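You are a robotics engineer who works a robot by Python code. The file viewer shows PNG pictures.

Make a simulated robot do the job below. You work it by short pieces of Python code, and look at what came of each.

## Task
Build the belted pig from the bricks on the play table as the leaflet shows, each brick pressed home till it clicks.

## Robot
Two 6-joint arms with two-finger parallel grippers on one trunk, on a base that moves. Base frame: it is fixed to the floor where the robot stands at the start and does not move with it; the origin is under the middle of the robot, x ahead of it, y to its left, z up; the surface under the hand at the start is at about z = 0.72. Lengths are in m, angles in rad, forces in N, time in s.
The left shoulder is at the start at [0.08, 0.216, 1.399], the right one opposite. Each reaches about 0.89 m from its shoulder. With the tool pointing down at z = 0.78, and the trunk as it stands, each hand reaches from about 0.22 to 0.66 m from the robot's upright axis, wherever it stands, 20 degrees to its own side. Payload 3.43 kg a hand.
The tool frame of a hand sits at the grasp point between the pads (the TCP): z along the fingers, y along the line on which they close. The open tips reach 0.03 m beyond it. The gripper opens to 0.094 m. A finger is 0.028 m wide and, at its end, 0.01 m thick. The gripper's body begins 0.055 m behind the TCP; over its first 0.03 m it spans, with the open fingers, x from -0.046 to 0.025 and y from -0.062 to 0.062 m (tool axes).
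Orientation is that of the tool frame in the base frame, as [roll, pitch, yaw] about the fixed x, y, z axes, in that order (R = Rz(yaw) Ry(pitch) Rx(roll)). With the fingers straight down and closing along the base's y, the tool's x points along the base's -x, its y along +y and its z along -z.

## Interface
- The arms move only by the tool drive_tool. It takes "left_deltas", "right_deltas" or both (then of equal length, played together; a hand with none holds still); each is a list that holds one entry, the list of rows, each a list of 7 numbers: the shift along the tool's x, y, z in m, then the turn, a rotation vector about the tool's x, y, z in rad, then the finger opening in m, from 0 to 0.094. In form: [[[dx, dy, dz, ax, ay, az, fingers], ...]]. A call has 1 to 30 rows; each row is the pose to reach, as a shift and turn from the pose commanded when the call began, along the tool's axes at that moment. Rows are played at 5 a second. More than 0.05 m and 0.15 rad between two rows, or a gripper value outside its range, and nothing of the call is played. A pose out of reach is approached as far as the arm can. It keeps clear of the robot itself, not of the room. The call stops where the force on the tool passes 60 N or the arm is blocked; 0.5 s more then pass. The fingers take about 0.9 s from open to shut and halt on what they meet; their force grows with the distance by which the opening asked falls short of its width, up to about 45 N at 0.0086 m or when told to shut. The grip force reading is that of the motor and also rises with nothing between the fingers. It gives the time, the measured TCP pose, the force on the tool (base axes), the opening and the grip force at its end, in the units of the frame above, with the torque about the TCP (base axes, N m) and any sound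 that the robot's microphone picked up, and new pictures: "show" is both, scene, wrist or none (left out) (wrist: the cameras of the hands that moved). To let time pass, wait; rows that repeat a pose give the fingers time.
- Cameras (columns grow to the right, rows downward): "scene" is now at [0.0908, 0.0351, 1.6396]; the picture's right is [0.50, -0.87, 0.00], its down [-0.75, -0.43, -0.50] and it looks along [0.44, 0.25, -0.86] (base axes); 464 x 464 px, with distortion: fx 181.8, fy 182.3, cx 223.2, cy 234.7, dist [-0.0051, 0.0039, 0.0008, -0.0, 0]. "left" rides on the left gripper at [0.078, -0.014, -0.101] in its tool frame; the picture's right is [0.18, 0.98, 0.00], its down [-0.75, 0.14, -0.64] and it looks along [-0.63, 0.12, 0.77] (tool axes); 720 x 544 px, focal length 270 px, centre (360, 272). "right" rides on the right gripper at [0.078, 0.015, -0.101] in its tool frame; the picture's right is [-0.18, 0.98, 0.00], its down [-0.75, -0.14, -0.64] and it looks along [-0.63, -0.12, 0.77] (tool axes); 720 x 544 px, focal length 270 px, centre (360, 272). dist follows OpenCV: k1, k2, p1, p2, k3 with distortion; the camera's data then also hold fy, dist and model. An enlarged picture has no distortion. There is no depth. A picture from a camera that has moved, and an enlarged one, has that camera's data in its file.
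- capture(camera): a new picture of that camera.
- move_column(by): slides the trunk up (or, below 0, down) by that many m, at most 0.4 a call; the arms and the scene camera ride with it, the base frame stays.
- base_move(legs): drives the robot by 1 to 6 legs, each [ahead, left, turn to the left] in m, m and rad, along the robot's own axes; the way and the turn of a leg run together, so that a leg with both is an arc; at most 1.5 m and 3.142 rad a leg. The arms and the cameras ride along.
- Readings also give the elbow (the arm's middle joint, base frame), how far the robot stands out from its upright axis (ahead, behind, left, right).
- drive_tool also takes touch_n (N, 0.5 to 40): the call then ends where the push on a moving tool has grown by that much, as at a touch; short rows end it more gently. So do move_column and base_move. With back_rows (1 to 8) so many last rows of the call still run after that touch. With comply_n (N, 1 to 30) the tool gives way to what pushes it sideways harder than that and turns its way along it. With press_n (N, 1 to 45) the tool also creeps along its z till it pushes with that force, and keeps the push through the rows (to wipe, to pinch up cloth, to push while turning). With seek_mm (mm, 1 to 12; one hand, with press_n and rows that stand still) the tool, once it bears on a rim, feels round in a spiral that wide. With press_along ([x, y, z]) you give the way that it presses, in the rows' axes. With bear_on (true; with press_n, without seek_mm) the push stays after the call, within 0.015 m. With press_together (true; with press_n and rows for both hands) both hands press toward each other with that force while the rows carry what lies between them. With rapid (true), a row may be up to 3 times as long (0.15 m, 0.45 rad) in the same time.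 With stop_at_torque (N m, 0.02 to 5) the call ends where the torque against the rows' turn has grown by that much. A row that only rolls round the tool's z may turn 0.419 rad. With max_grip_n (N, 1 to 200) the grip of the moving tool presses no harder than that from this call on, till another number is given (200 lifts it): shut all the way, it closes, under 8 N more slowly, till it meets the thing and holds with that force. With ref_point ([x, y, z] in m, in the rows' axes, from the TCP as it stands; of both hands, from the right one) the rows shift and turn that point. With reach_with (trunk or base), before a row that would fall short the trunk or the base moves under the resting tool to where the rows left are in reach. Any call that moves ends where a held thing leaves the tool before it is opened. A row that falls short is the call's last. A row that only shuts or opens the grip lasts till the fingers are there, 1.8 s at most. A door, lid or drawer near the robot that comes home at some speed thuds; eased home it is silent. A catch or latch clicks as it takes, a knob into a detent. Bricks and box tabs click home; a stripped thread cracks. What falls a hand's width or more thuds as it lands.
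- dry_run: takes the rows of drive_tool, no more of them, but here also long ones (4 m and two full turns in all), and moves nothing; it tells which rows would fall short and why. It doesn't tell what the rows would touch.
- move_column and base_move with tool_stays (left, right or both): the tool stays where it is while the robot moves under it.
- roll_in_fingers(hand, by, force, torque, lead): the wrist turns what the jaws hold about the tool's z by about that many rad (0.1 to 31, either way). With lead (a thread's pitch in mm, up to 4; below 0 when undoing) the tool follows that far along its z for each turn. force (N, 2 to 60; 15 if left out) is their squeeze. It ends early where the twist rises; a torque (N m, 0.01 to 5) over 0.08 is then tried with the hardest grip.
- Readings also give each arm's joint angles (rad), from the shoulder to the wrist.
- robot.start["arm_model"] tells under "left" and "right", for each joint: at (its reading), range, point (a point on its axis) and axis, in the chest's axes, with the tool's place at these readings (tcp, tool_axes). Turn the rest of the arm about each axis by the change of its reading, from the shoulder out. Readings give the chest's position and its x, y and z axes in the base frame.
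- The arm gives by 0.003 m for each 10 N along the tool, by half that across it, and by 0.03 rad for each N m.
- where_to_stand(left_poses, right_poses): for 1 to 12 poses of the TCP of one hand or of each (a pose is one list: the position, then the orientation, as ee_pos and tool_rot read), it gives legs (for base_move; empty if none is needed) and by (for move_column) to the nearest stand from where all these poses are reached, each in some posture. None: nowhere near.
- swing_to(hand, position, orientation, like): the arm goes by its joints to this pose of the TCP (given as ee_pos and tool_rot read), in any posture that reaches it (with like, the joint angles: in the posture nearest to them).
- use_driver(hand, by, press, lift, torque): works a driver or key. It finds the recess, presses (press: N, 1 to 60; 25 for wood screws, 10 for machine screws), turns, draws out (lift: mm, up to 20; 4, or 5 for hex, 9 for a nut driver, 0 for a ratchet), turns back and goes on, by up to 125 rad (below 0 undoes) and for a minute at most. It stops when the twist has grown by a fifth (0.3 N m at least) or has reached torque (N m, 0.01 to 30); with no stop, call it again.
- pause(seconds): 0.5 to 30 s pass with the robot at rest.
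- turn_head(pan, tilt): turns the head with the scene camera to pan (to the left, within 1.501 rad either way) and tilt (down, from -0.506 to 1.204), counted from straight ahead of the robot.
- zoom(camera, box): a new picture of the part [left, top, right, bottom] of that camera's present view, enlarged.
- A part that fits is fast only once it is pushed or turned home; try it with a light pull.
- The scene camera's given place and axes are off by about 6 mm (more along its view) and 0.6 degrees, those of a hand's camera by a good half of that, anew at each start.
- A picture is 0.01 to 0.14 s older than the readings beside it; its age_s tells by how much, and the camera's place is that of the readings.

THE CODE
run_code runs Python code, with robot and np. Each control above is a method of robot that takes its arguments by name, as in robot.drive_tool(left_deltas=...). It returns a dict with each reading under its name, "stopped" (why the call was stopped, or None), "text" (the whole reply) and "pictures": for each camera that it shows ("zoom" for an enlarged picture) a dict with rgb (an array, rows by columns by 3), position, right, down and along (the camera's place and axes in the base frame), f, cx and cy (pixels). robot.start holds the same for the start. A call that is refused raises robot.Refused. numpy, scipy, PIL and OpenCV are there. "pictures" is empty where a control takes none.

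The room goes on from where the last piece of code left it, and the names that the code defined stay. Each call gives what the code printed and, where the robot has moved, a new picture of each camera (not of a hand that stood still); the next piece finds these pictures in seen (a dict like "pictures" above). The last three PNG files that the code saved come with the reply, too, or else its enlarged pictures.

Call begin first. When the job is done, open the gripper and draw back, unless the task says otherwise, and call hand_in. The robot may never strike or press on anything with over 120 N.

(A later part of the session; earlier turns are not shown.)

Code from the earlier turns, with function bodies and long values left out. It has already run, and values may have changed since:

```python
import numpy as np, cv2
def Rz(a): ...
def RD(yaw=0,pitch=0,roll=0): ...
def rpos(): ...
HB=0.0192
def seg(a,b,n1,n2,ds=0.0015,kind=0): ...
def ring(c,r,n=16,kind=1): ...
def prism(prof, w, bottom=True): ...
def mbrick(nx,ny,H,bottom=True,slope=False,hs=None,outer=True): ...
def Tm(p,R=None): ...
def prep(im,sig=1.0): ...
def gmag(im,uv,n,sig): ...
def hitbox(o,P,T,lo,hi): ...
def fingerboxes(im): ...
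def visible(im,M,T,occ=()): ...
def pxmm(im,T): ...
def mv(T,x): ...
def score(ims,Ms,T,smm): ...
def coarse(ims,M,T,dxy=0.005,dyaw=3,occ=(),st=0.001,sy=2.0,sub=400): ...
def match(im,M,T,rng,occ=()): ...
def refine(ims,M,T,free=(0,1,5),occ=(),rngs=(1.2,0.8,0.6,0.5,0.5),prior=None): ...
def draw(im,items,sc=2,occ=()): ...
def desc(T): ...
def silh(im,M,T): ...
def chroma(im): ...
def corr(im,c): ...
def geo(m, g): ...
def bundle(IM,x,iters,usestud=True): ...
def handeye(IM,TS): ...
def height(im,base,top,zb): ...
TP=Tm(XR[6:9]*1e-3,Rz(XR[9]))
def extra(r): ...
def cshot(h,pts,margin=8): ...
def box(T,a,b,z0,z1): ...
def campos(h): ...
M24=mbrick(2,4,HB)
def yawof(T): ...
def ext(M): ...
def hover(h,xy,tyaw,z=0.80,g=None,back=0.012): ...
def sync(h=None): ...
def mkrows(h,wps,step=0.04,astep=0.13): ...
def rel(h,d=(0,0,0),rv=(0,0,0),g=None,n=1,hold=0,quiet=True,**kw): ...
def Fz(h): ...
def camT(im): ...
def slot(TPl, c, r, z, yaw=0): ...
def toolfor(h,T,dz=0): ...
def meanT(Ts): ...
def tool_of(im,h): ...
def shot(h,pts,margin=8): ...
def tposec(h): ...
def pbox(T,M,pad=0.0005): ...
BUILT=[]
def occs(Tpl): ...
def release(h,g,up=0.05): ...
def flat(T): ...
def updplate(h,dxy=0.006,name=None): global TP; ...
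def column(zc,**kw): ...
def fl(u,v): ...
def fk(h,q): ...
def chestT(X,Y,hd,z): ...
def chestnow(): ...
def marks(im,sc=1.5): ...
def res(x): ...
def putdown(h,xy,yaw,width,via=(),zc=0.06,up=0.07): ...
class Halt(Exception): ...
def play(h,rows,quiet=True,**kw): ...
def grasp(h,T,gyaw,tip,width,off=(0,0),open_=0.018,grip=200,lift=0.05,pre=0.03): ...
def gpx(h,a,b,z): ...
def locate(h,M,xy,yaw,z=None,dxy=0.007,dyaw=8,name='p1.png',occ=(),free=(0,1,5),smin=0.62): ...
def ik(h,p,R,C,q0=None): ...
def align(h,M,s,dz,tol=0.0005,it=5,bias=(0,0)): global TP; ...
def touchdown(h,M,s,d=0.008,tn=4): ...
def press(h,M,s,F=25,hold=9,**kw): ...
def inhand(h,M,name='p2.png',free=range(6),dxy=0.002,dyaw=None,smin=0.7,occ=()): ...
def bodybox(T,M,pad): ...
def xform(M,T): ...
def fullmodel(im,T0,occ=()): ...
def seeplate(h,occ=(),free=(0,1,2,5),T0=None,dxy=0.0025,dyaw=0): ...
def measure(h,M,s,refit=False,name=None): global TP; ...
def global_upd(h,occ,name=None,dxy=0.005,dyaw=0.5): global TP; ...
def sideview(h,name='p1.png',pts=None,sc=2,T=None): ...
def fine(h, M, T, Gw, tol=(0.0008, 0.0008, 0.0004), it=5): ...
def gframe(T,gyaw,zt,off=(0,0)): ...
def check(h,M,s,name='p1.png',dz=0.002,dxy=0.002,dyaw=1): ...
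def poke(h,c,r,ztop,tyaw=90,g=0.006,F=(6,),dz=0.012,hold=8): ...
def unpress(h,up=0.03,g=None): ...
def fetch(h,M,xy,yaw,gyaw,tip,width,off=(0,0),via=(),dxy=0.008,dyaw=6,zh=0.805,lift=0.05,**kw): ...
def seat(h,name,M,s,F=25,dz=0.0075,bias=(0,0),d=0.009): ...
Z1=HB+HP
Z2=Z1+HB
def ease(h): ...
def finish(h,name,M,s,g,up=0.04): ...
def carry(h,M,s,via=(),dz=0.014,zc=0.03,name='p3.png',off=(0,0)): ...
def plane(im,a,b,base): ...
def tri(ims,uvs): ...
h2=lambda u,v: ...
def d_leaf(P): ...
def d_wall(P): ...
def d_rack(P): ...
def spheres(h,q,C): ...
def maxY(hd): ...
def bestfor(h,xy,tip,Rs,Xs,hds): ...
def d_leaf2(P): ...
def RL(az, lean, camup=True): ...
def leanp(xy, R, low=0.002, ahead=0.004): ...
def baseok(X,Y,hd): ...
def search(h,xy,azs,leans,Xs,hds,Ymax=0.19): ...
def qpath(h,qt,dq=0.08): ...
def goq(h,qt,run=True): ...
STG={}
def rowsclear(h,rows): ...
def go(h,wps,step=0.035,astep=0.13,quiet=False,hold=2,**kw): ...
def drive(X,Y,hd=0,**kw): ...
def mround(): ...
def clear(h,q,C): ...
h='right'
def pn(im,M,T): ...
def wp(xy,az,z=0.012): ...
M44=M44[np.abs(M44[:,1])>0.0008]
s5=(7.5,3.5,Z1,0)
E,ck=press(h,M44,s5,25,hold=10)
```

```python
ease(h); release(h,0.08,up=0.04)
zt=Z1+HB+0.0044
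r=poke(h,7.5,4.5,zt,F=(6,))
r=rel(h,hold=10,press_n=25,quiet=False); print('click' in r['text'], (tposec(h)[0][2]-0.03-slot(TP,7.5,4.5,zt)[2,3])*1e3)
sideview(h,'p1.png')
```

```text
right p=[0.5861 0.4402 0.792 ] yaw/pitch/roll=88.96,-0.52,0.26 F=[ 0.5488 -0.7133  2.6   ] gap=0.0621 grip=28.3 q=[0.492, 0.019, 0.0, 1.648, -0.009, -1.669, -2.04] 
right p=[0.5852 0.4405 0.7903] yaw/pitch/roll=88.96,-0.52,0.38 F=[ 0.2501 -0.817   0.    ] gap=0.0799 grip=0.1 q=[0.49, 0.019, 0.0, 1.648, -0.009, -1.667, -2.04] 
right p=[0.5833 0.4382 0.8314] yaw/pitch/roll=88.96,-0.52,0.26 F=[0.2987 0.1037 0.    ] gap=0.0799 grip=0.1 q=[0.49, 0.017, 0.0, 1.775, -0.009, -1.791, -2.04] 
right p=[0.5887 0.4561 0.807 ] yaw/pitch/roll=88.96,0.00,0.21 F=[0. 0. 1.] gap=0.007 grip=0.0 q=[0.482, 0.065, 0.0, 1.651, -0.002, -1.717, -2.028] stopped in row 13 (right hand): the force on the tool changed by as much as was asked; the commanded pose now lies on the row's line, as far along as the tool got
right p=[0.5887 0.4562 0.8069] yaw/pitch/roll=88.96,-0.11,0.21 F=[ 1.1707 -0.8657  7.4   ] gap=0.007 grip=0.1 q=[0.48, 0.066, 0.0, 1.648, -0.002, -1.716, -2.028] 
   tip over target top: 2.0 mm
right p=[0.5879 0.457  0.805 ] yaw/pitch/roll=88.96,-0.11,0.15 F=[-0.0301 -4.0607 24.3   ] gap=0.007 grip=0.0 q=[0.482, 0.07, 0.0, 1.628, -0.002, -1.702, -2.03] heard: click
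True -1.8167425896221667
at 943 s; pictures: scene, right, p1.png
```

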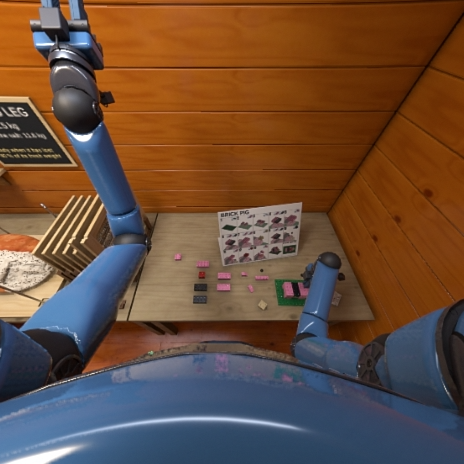

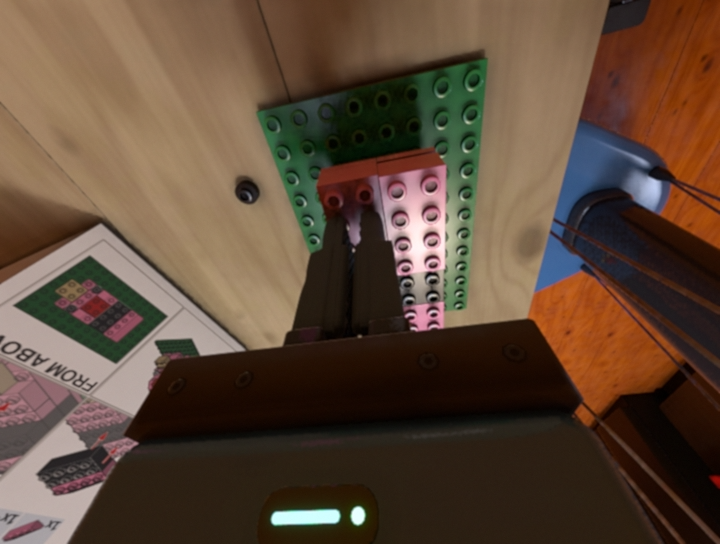

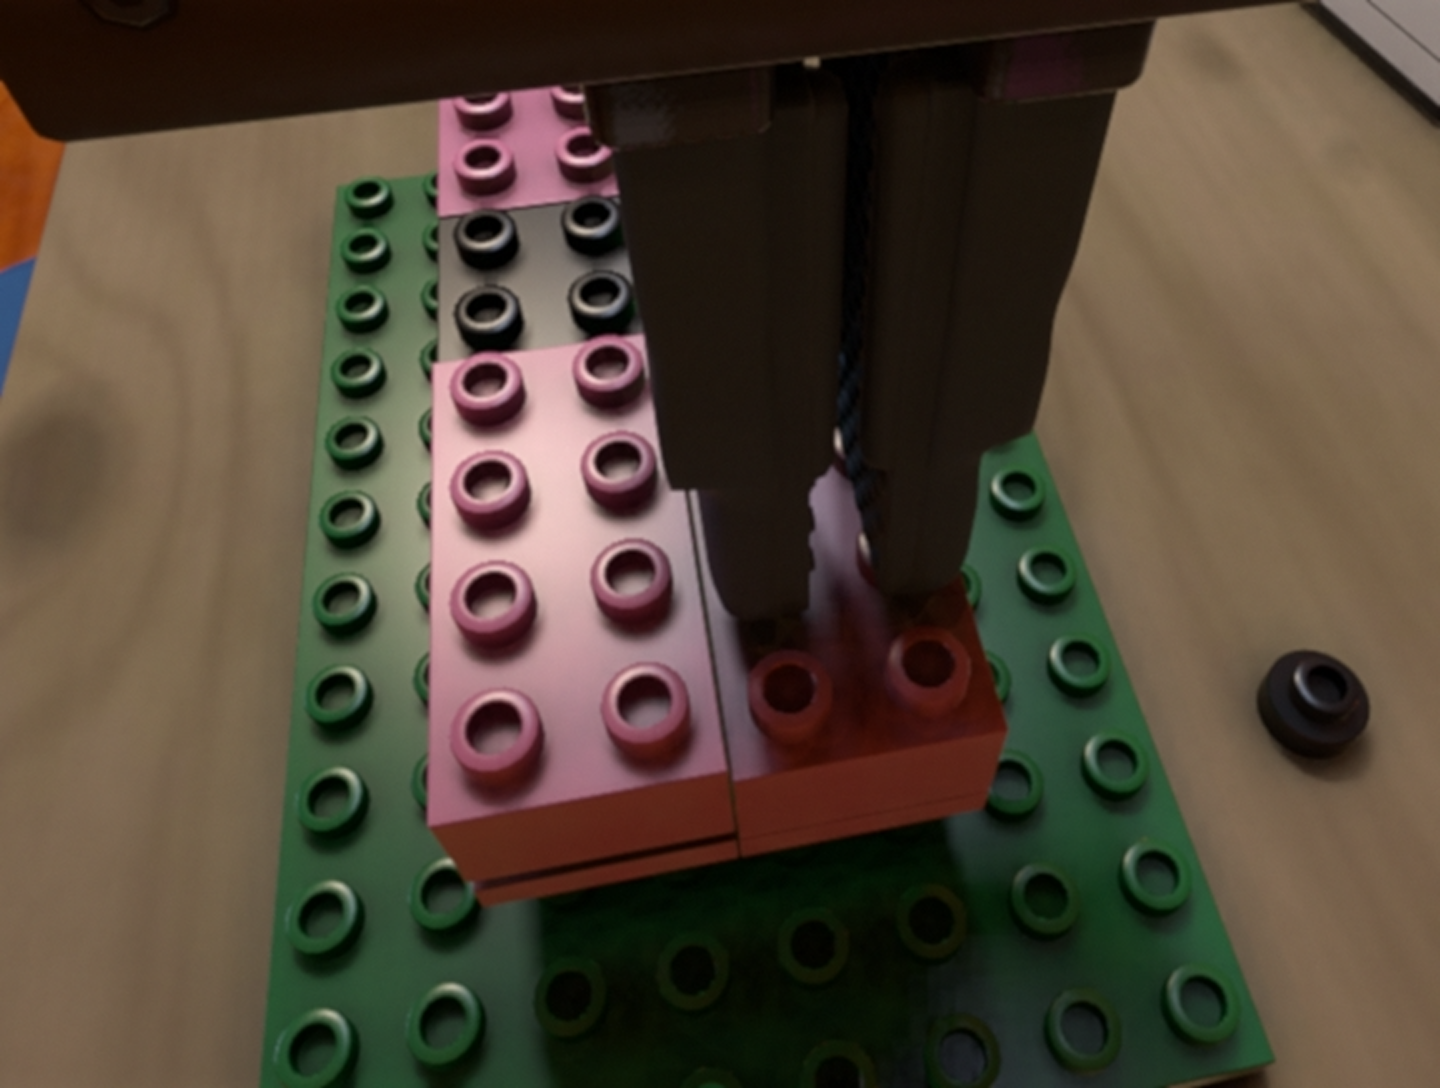

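```python
ease(h); rel(h,(0,0,0.02),n=4,hold=1)
BUILT.append(('5a',M24,(7.5,4.5,Z1,90)))
r=poke(h,7.5,2.5,zt,F=(6,))
r=rel(h,hold=10,press_n=25,quiet=False); print('click' in r['text'], (tposec(h)[0][2]-0.03-slot(TP,7.5,2.5,zt)[2,3])*1e3)
ease(h); rel(h,(0,0,0.01),n=2); rel(h,(0,0.016,0.025),n=2,hold=4,g=0.09)
BUILT.append(('5b',M24,(7.5,2.5,Z1,90)))
global_upd(h,[],name='p2.png',dxy=0.004)
check(h,M24,(7.5,4.5,Z1,90),name=None,dxy=0.001,dyaw=0); check(h,M24,(7.5,2.5,Z1,90),name=None,dxy=0.001,dyaw=0)
sideview(h,'p1.png')
```

```text
right p=[0.5878 0.4569 0.8052] yaw/pitch/roll=88.96,0.00,0.15 F=[-0.7987 -0.1098  3.2   ] gap=0.007 grip=0.1 q=[0.482, 0.065, 0.0, 1.641, -0.002, -1.707, -2.028] 
right p=[0.5887 0.4238 0.8087] yaw/pitch/roll=89.36,-0.06,-0.03 F=[0.4328 0.5854 0.6   ] gap=0.007 grip=0.3 q=[0.524, -0.017, 0.0, 1.745, 0.0, -1.726, -2.08] stopped in row 12 (right hand): the force on the tool changed by as much as was asked; the commanded pose now lies on the row's line, as far along as the tool got
right p=[0.5887 0.4238 0.8085] yaw/pitch/roll=89.36,-0.06,-0.03 F=[-0.8657 -1.1707  5.9   ] gap=0.0069 grip=0.3 q=[0.524, -0.017, 0.0, 1.744, -0.002, -1.726, -2.08] 
   tip over target top: 1.2 mm
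right p=[0.5884 0.423  0.8045] yaw/pitch/roll=89.36,-0.06,-0.09 F=[ 0.1283 -2.2986 24.5   ] gap=0.0069 grip=0.3 q=[0.527, -0.014, 0.0, 1.726, 0.0, -1.712, -2.082] heard: click
True -0.8395518602481999
right p=[0.5882 0.4226 0.8046] yaw/pitch/roll=89.01,0.00,0.03 F=[-0.1097 -0.8414  2.9   ] gap=0.0071 grip=0.0 q=[0.525, -0.019, 0.0, 1.735, 0.0, -1.716, -2.072] 
plate mm [555.39 441.36 721.49] rpy [ 0.    0.   -0.87] 2390 0.203 0.9
CHECK mm [ 0.21  0.21 -0.32] rpy [ 0.12 -0.18 -0.  ] score 0.89 n 392 | plate mm [555.41 441.31 721.6 ] rpy [ 0.    0.   -0.86]
CHECK mm [-0.    0.26 -0.32] rpy [ 0.06 -0.02  0.07] score 0.90 n 371 | plate mm [555.42 441.34 721.56] rpy [ 0.    0.   -0.86]
at 959 s; pictures: scene, right, left, p2.png, p1.png
```

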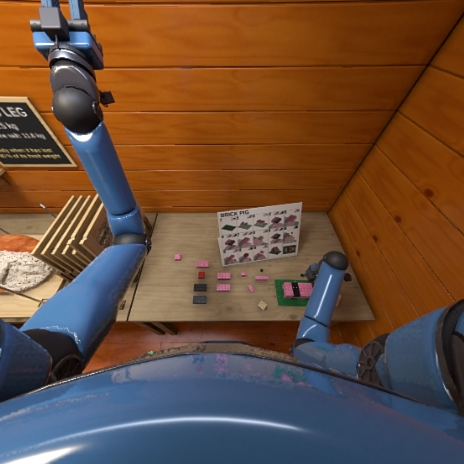

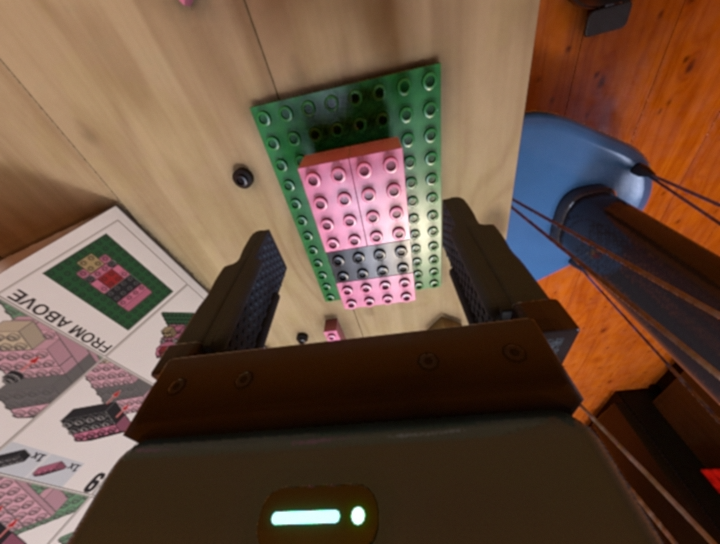

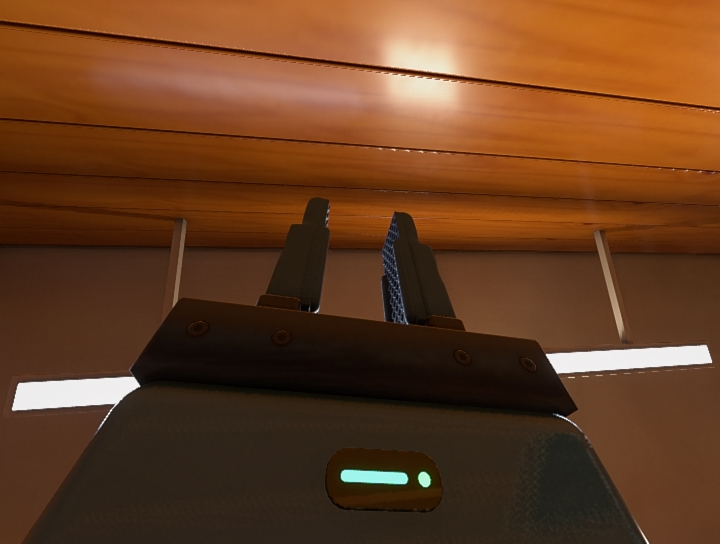

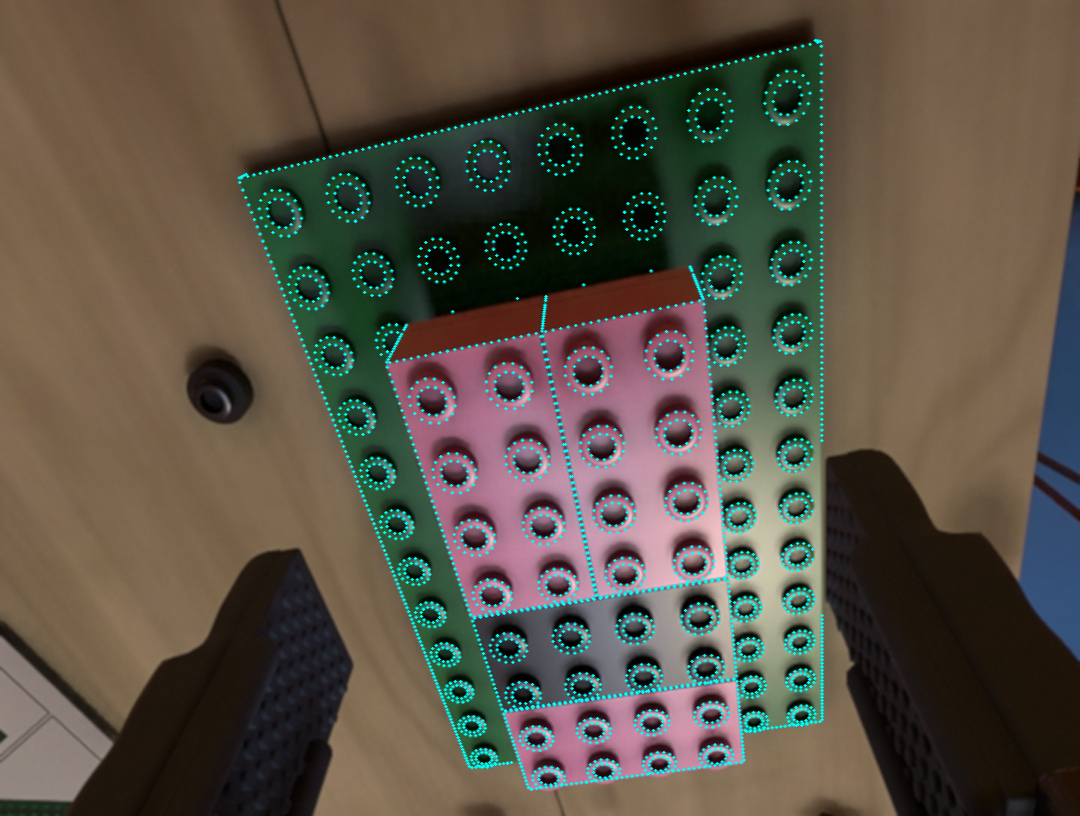

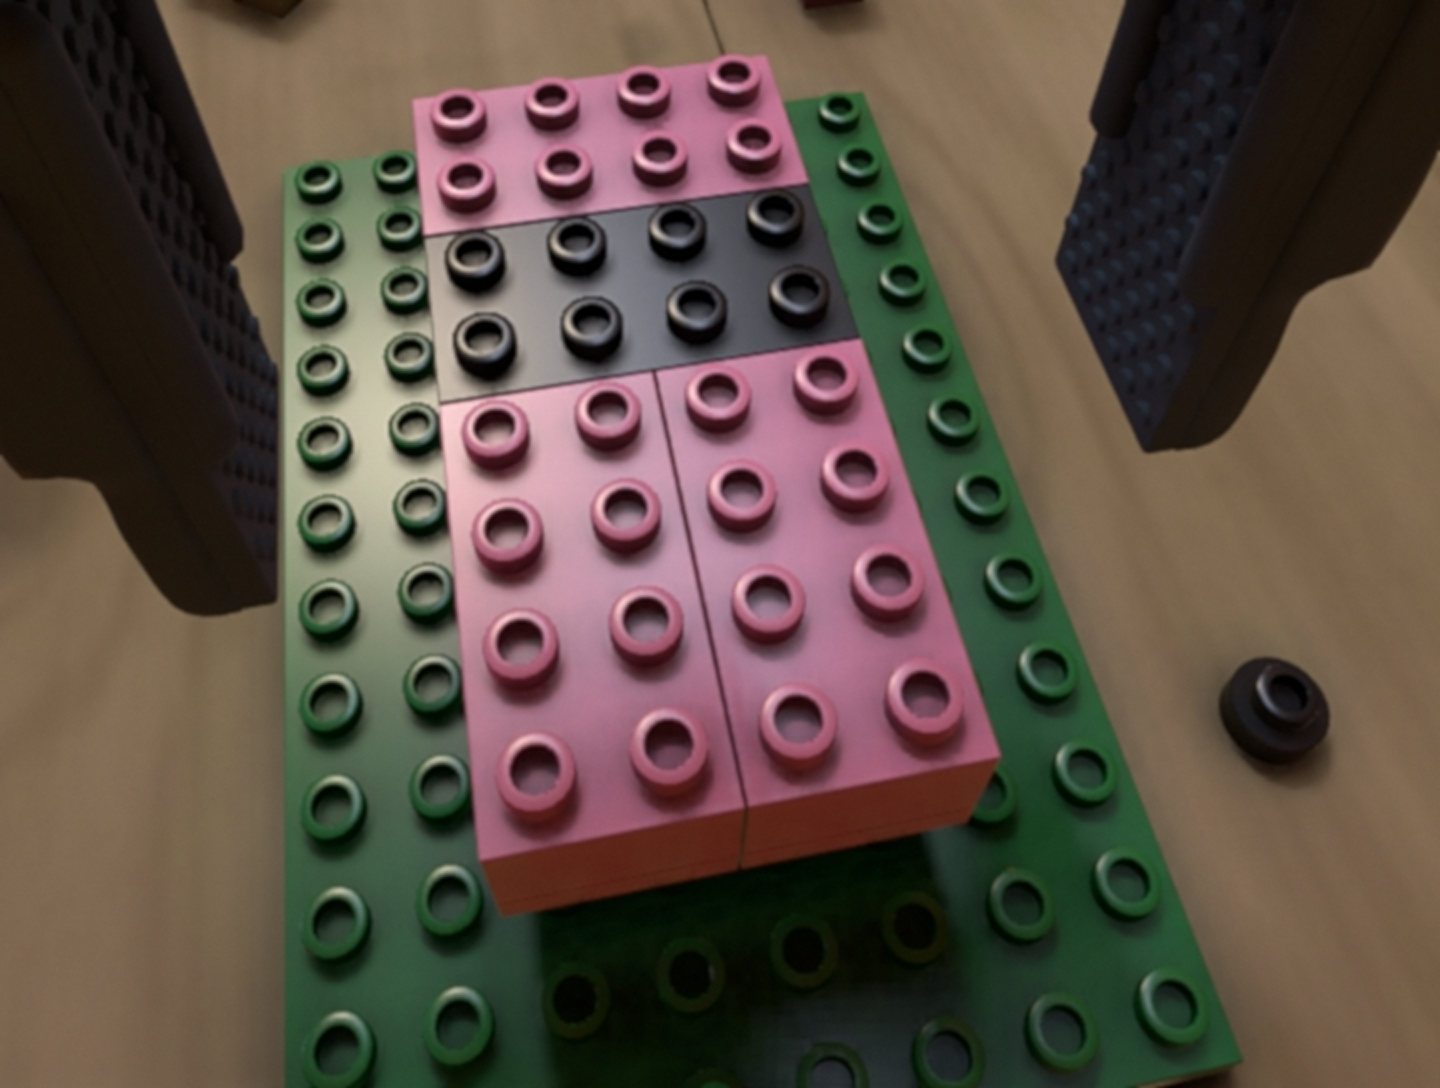

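```python
print(STG)
T=fetch(h,M24,(0.20,0.46),-90,90,0.005,0.064,off=(0.0015,0),via=[((0.45,0.44,0.85),RD(60)),((0.30,0.45,0.83),RD(20))],lift=0.06)
s6a=(2.5,3.5,Z2,0)
carry(h,M24,s6a,via=[((0.33,0.45,0.85),RD(35)),((0.44,0.44,0.86),RD(70))],dz=0.012)
```

```text
{'black1': array([[ 0.   ,  1.   ,  0.   ,  0.085],
       [-1.   ,  0.   , -0.   ,  0.4  ],
       [-0.   ,  0.   ,  1.   ,  0.722],
       [ 0.   ,  0.   ,  0.   ,  1.   ]]), 'black2': array([[ 0.   ,  1.   ,  0.   ,  0.085],
       [-1.   ,  0.   , -0.   ,  0.46 ],
       [-0.   ,  0.   ,  1.   ,  0.722],
       [ 0.   ,  0.   ,  0.   ,  1.   ]]), 'B': array([[ 0.   ,  1.   ,  0.   ,  0.2  ],
       [-1.   ,  0.   , -0.   ,  0.46 ],
       [-0.   ,  0.   ,  1.   ,  0.722],
       [ 0.   ,  0.   ,  0.   ,  1.   ]]), 'A': array([[ 0.   ,  1.   ,  0.   ,  0.2  ],
       [-1.   ,  0.   , -0.   ,  0.52 ],
       [-0.   ,  0.   ,  1.   ,  0.722],
       [ 0.   ,  0.   ,  0.   ,  1.   ]]), 'slope2': array([[1.   , 0.   , 0.   , 0.305],
       [0.   , 1.   , 0.   , 0.53 ],
       [0.   , 0.   , 1.   , 0.722],
       [0.   , 0.   , 0.   , 1.   ]]), 'red': array([[ 0.   ,  1.   ,  0.   ,  0.085],
       [-1.   ,  0.   , -0.   ,  0.525],
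       [-0.   ,  0.   ,  1.   ,  0.722],
       [ 0.   ,  0.   ,  0.   ,  1.   ]]), 'E': array([[ 0.   ,  1.   ,  0.   ,  0.085],
       [-1.   ,  0.   , -0.   ,  0.585],
       [-0.   ,  0.   ,  1.   ,  0.722],
       [ 0.   ,  0.   ,  0.   ,  1.   ]]), 'eye2': array([[ 0.5  ,  0.866,  0.   ,  0.4  ],
       [-0.866,  0.5  , -0.   ,  0.557],
       [-0.   ,  0.   ,  1.   ,  0.722],
       [ 0.   ,  0.   ,  0.   ,  1.   ]])}
located mm [200.22 458.28 722.59] rpy [  0.     0.   -89.33] score 0.82/0.94 n 414 rms 0.058
right p=[0.2    0.4553 0.7559] yaw/pitch/roll=0.66,0.06,0.21 F=[ 0.4086 -0.695   1.1   ] gap=0.0625 grip=45.5 q=[-0.559, 0.12, 0.0, 1.419, 0.003, -1.536, 0.552] 
right p=[0.2027 0.456  0.8165] yaw/pitch/roll=0.66,0.06,0.21 F=[ 0.2256 -0.4573 -0.3   ] gap=0.0625 grip=45.1 q=[-0.555, 0.11, 0.0, 1.62, 0.003, -1.726, 0.548] 
in hand mm [203.29 457.48 781.93] rpy [  0.06  -0.28 -89.27] | in tool [-2.97 -0.03 35.25] yaw -0.06 score 0.85/0.86 n 330 rms 0.133
plate mm [554.68 440.56 722.85] rpy [ 0.    0.   -0.85] 1558 0.151 0.88
right p=[0.5092 0.4424 0.8201] yaw/pitch/roll=89.36,0.46,0.38 F=[-0.6341 -0.4878  1.1   ] gap=0.0625 grip=44.7 q=[0.297, -0.051, 0.0, 1.817, 0.005, -1.775, -1.85]
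at 973 s; pictures: scene, right, p1.png, p2.png, p3.png
```

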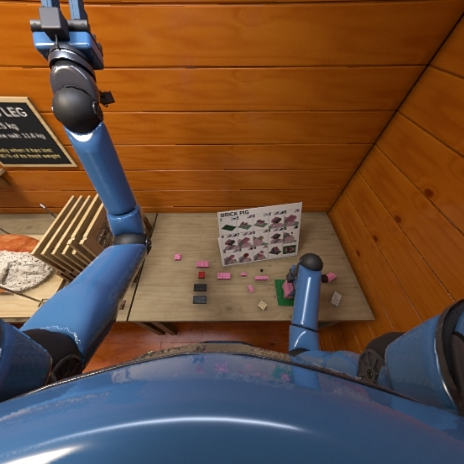

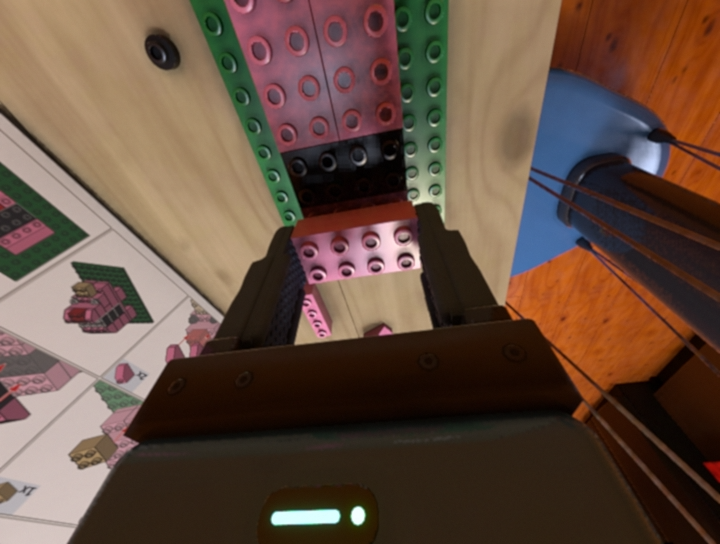

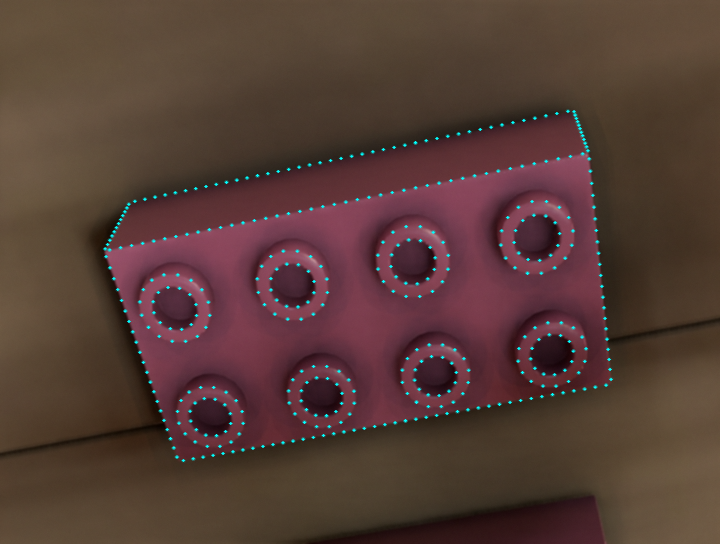

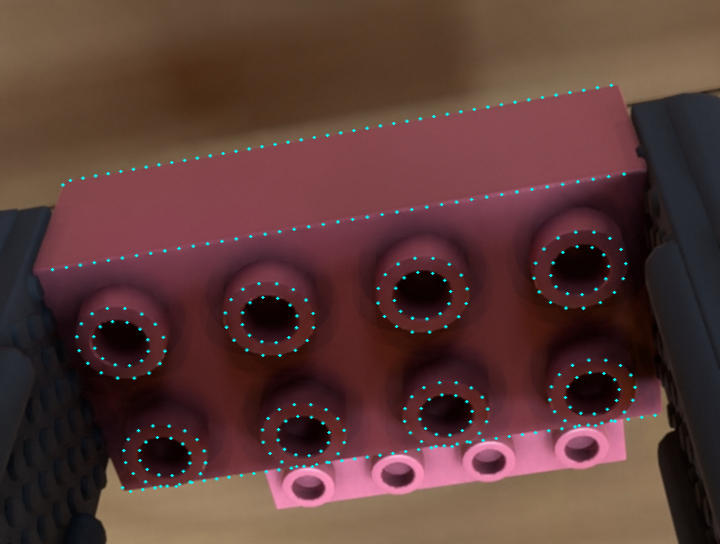

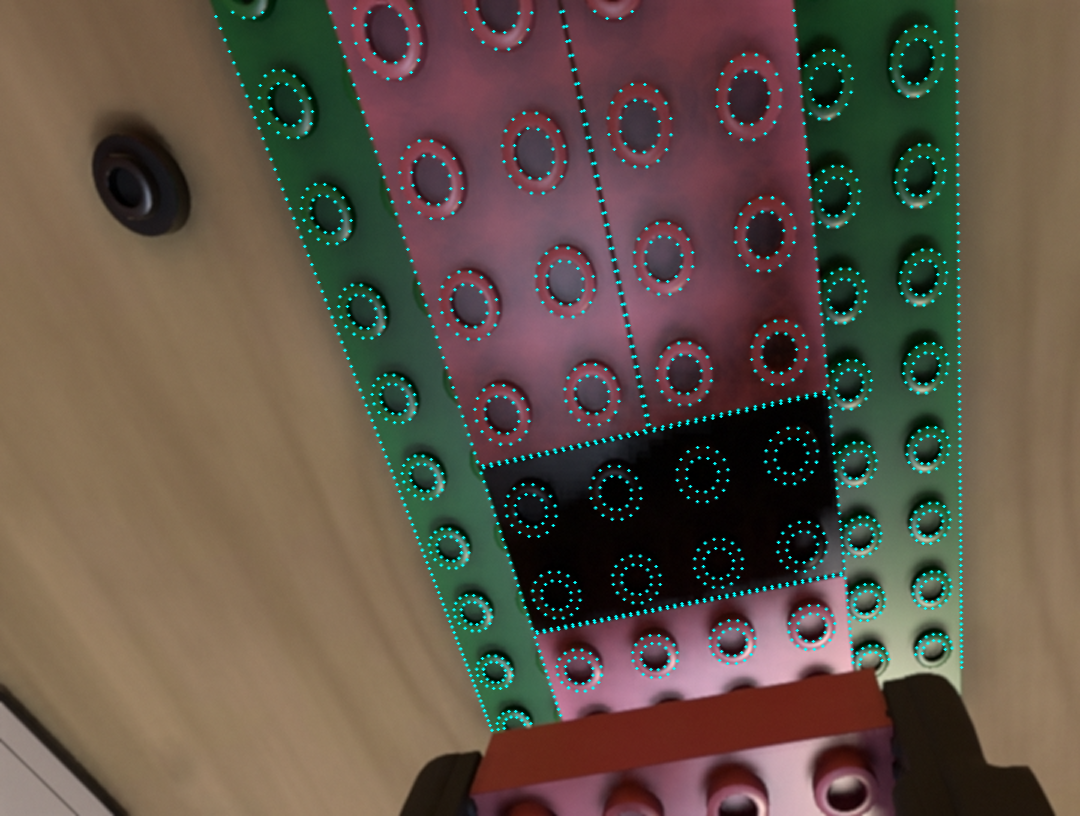

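```python
inhand(h,M24,dxy=0.001,dyaw=0,name=None)
seat(h,'6a',M24,s6a)
finish(h,'6a',M24,s6a,0.08)
```

```text
in hand mm [507.62 441.34 785.77] rpy [-0.34  0.02 -0.68] | in tool [-2.86  0.03 35.24] yaw 0.03 score 0.95/0.94 n 343 rms 0.095
  off mm [-0.23 -0.4  12.34] rpy [-0.34  0.02  0.15] n 1255 0.149 plate [555.9 441.  722.2] -0.83
  off mm [-0.39  0.43  6.64] rpy [0.11 0.14 0.16] n 1212 0.144 plate [556.1 439.9 721.3] -0.89
right p=[0.5095 0.4419 0.811 ] yaw/pitch/roll=89.42,0.40,0.03 F=[ 0.1829 -0.2378  1.1   ] gap=0.0625 grip=45.0 q=[0.297, -0.056, 0.0, 1.794, 0.009, -1.742, -1.85] stopped in row 8 (right hand): the force on the tool changed by as much as was asked; the commanded pose now lies on the row's line, as far along as the tool got
touch mm [-0.06  0.13  3.72] rpy [ 0.16  0.07 -0.05]
right p=[0.5088 0.4413 0.8074] yaw/pitch/roll=89.24,0.34,0.09 F=[ 0.7929 -2.6705 25.9   ] gap=0.0625 grip=44.8 q=[0.297, -0.051, 0.0, 1.773, 0.005, -1.726, -1.848] heard: click
in hand mm [507.19 440.65 773.74] rpy [ 0.01 -0.23 -0.77] | in tool [-2.77  0.04 35.15] yaw 0.05 score 0.93/0.93 n 327 rms 0.102
pressed mm [0.02 0.15 0.29] rpy [ 0.01 -0.23 -0.07]
right p=[0.5086 0.4416 0.8075] yaw/pitch/roll=89.24,0.34,0.09 F=[0.  0.  0.7] gap=0.0625 grip=44.3 q=[0.295, -0.056, 0.0, 1.784, 0.005, -1.73, -1.847] 
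right p=[0.5087 0.4417 0.8073] yaw/pitch/roll=89.24,0.34,0.09 F=[-0.2683  0.6768  0.1   ] gap=0.0803 grip=0.0 q=[0.293, -0.056, 0.0, 1.784, 0.005, -1.73, -1.847] 
right p=[0.5098 0.4431 0.8469] yaw/pitch/roll=89.24,0.34,0.09 F=[0.7133 0.5488 0.8   ] gap=0.0803 grip=0.0 q=[0.293, -0.044, 0.0, 1.897, 0.005, -1.854, -1.845] 
plate mm [554.61 441.5  721.07] rpy [ 0.    0.   -0.67] 1751 0.146 0.89
CHECK mm [-0.08  0.14 -0.12] rpy [ 0.19 -0.13 -0.06] score 0.92 n 367 | plate mm [554.61 441.48 721.12] rpy [ 0.    0.   -0.66]
at 983 s; pictures: scene, right, p3.png
```

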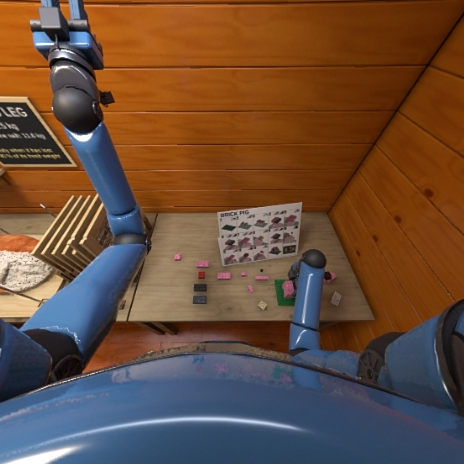

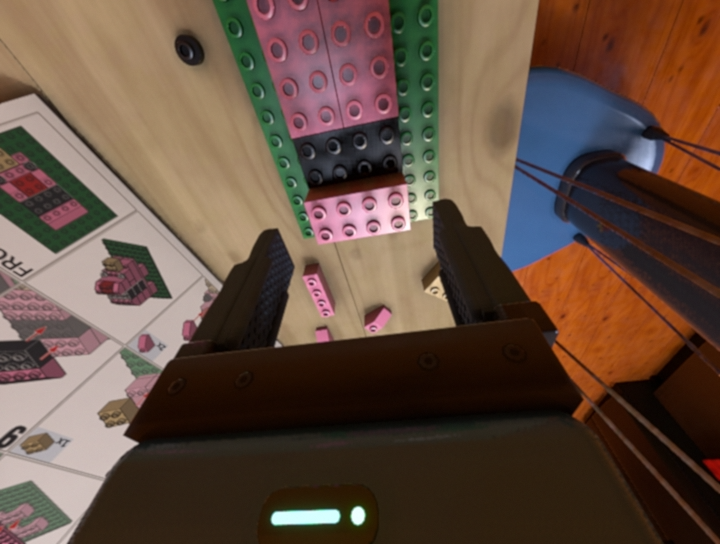

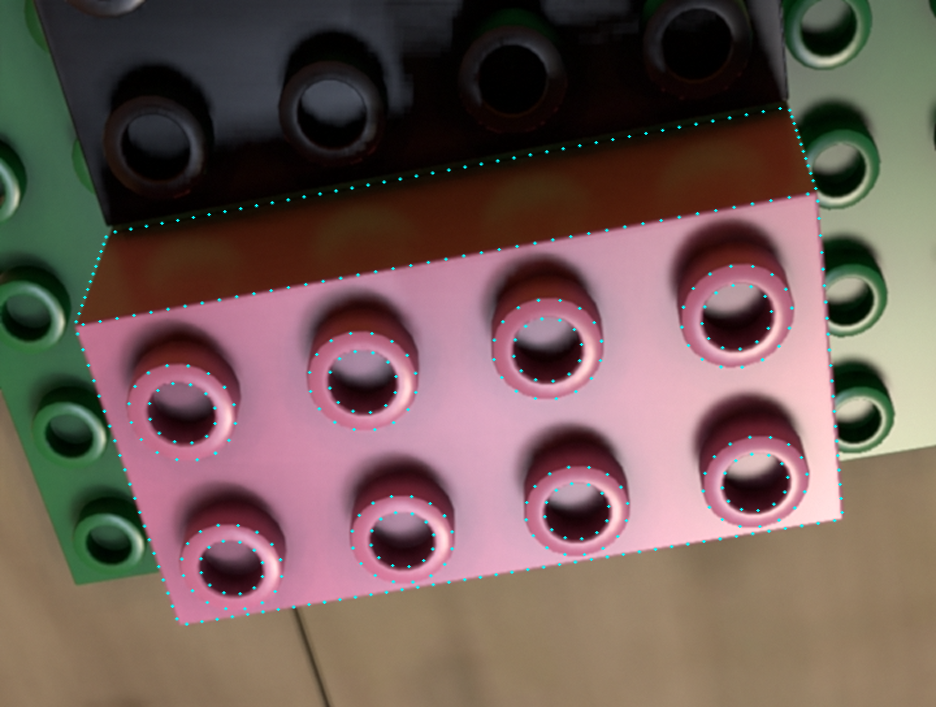

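```python
T=fetch(h,M24,(0.085,0.40),-90,90,0.005,0.064,off=(0.001,0),via=[((0.42,0.45,0.855),RD(60)),((0.28,0.45,0.83),RD(20))],lift=0.06)
s6b=(4.5,3.5,Z2,0)
carry(h,M24,s6b,via=[((0.28,0.45,0.85),RD(30)),((0.43,0.45,0.865),RD(70))],dz=0.016,off=(0.003,0))
inhand(h,M24,dxy=0.001,dyaw=0)
```

```text
located mm [ 86.84 398.5  721.4 ] rpy [  0.     0.   -89.79] score 0.85/0.90 n 389 rms 0.120
right p=[0.0879 0.3966 0.7569] yaw/pitch/roll=0.38,0.11,0.09 F=[-0.0061  0.5     0.8   ] gap=0.0623 grip=45.3 q=[-0.864, 0.213, 0.0, 1.299, -0.002, -1.508, 0.862] 
right p=[0.0884 0.3973 0.8181] yaw/pitch/roll=0.38,0.11,0.09 F=[-0.2133 -0.5427  0.    ] gap=0.0623 grip=45.4 q=[-0.862, 0.197, 0.0, 1.508, -0.002, -1.702, 0.86] 
in hand mm [ 88.34 398.87 781.5 ] rpy [  0.09  -0.52 -89.87] | in tool [-1.72 -0.02 35.61] yaw 0.23 score 0.89/0.89 n 337 rms 0.146
plate mm [554.77 440.84 721.63] rpy [ 0.    0.   -0.73] 1650 0.185 0.86
right p=[0.5436 0.4413 0.8252] yaw/pitch/roll=89.30,0.34,0.21 F=[ 0.5304  0.7866 -0.1   ] gap=0.0623 grip=44.8 q=[0.389, -0.023, 0.0, 1.801, 0.005, -1.784, -1.944] 
in hand mm [542.38 440.73 789.77] rpy [-0.21 -0.42 -0.56] | in tool [-1.45  0.05 35.18] yaw -0.01 score 0.96/0.96 n 319 rms 0.130
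at 999 s; pictures: scene, right, p1.png, p3.png, p2.png
```

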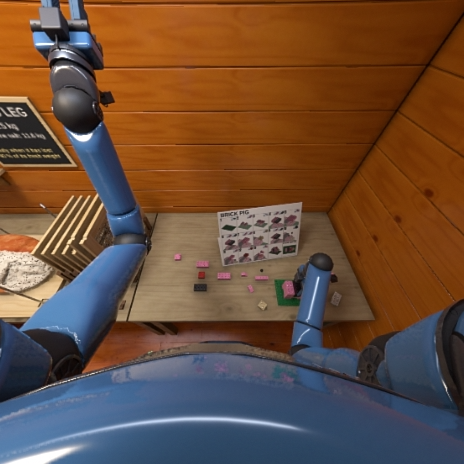

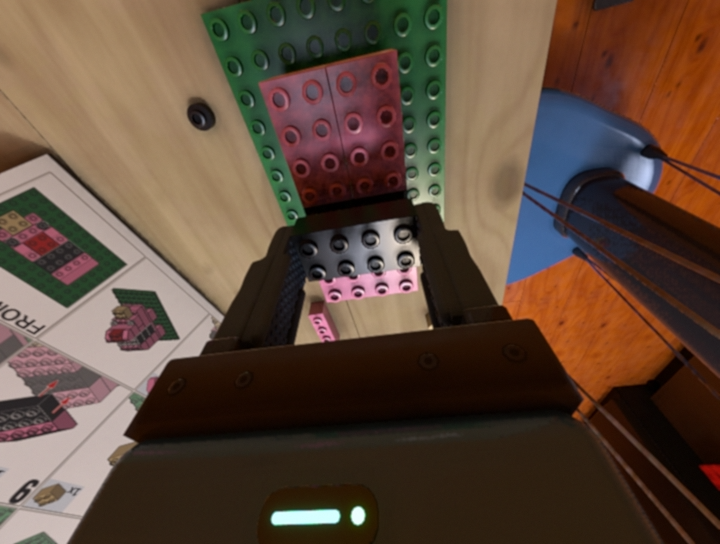

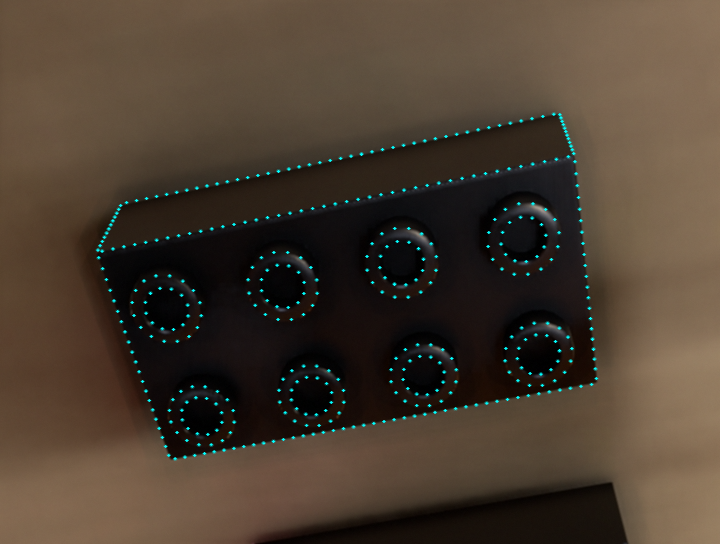

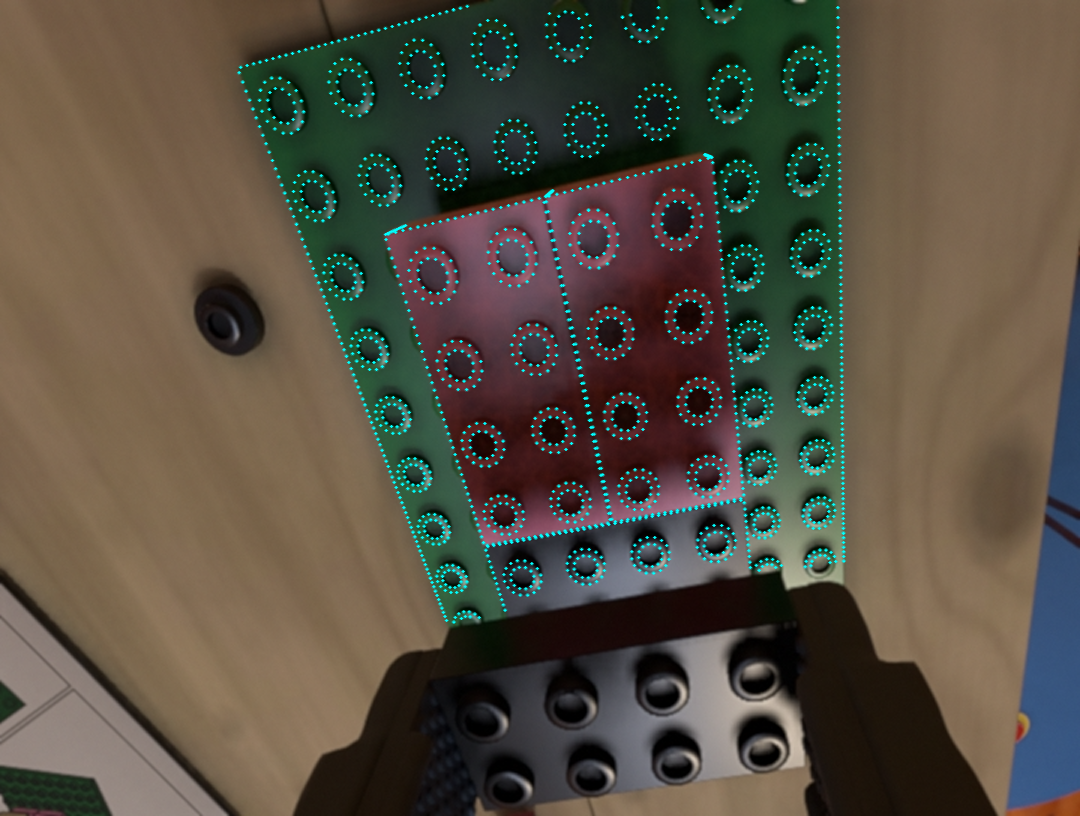

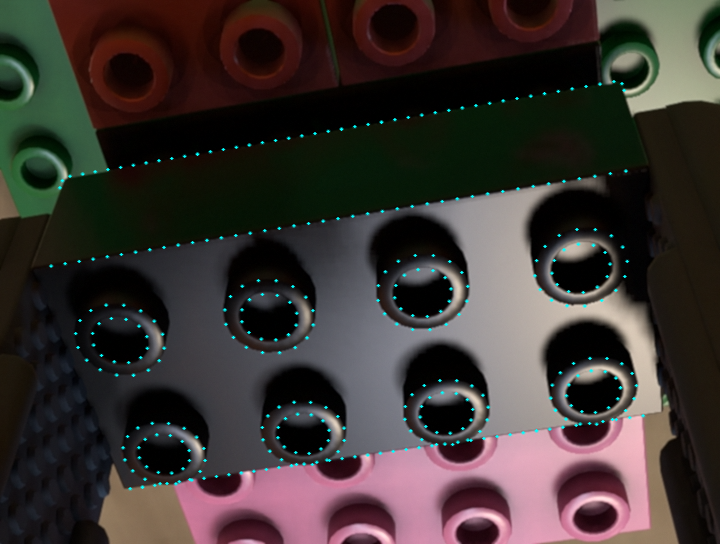

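```python
seat(h,'6b',M24,s6b,bias=(0.0004,0))
finish(h,'6b',M24,s6b,0.08)
```

```text
off mm [ 3.16 -0.19 16.94] rpy [-0.21 -0.42  0.19] n 1540 0.192 plate [555.2 440.8 721.6] -0.75
  off mm [ 0.15 -0.61  7.67] rpy [-0.25  0.14  0.17] n 1498 0.190 plate [555.1 441.3 722.3] -0.76
  off mm [ 0.12 -0.33  7.15] rpy [0.32 0.09 0.16] n 1503 0.190 plate [554.7 441.  721.5] -0.8
right p=[0.54   0.4415 0.8115] yaw/pitch/roll=89.30,0.92,-0.21 F=[ 0.6402 -0.0121  1.9   ] gap=0.0623 grip=44.7 q=[0.387, -0.03, 0.0, 1.766, 0.016, -1.738, -1.939] stopped in row 9 (right hand): the force on the tool changed by as much as was asked; the commanded pose now lies on the row's line, as far along as the tool got
touch mm [0.23 0.02 3.63] rpy [0.28 0.18 0.07]
right p=[0.5393 0.4411 0.8064] yaw/pitch/roll=89.36,0.69,-0.32 F=[-1.7436 -1.3415 23.8   ] gap=0.0623 grip=45.1 q=[0.386, -0.026, 0.0, 1.749, 0.012, -1.724, -1.939] 
in hand mm [538.59 439.95 773.67] rpy [-0.11  0.51 -0.56] | in tool [-1.57  0.21 34.85] yaw -0.08 score 0.94/0.93 n 314 rms 0.104
pressed mm [-0.05 -0.05  0.7 ] rpy [-0.11  0.51  0.15]
Traceback (most recent call last):
  File "code142", line 1, in <module>
    seat(h,'6b',M24,s6b,bias=(0.0004,0))
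    ~~~~^^^^^^^^^^^^^^^^^^^^^^^^^^^^^^^^
  File "code75", line 14, in seat
    if not ck or E[2,3]>0.0012: raise Halt('no click or not down')
                                ^^^^^^^^^^^^^^^^^^^^^^^^^^^^^^^^^^
Halt: no click or not down
at 1006 s; pictures: scene, right, left, 1402_zoom.png, 1406_zoom.png, 1409_zoom.png
```

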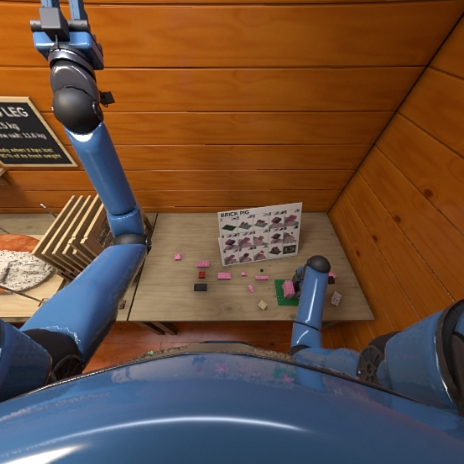

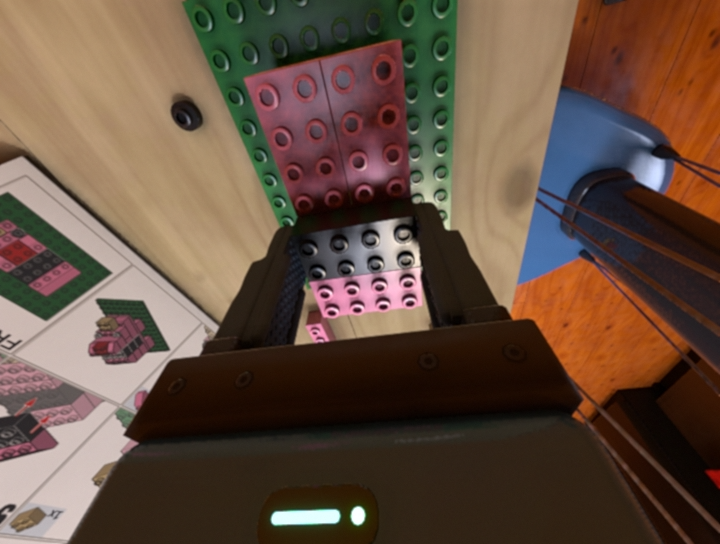

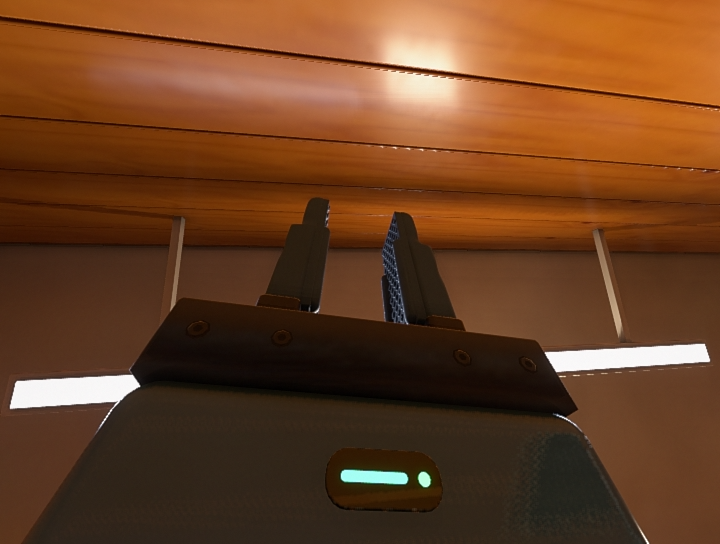

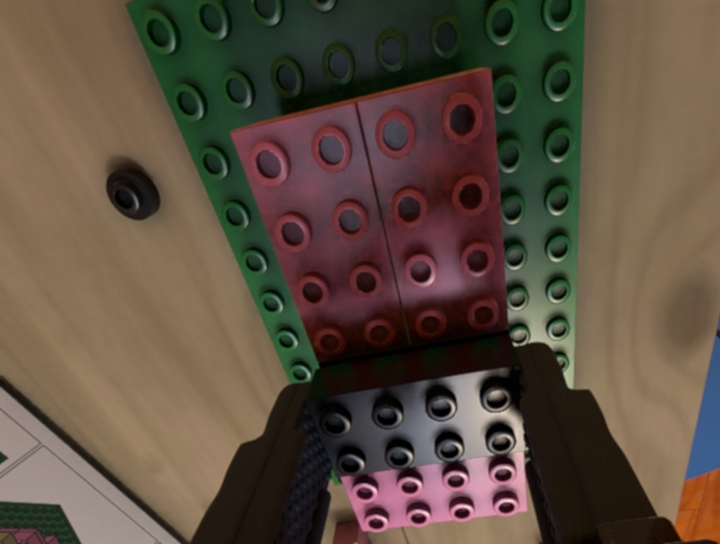

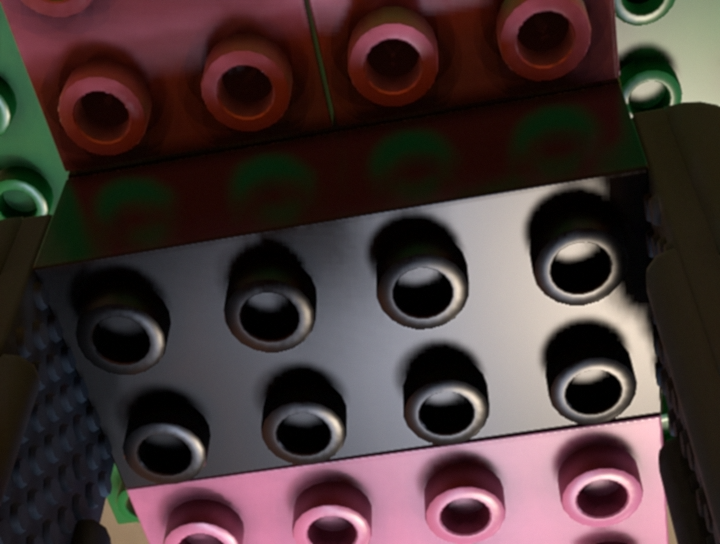

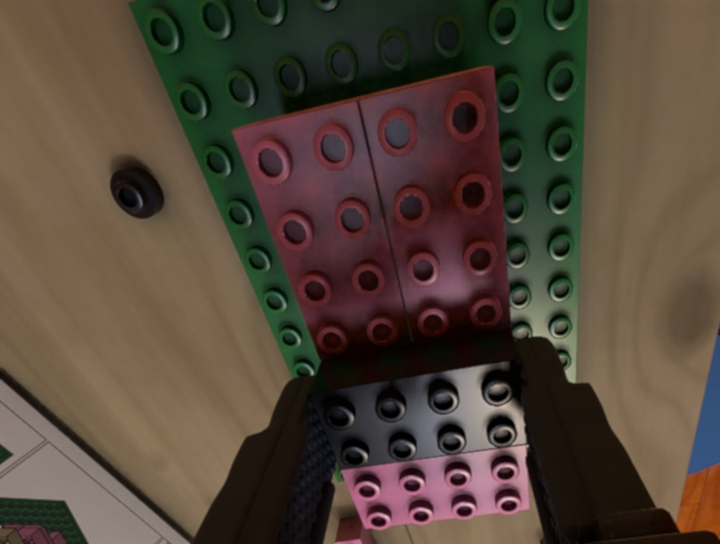

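```python
E,ck=press(h,M24,s6b,32,hold=10); print(ck)
```

```text
right p=[0.5391 0.4413 0.8062] yaw/pitch/roll=89.42,0.46,0.03 F=[-0.9449 -1.2317 32.3   ] gap=0.0623 grip=44.9 q=[0.384, -0.023, 0.0, 1.744, 0.009, -1.724, -1.937] heard: click
in hand mm [540.17 441.51 773.83] rpy [-0.02  0.56 -0.66] | in tool [-1.67  0.16 34.8 ] yaw -0.06 score 0.93/0.91 n 319 rms 0.107
pressed mm [-0.17 -0.1   0.48] rpy [-0.02  0.56  0.11]
True
at 1008 s; pictures: scene, 1414_zoom.png, 1417_zoom.png
```

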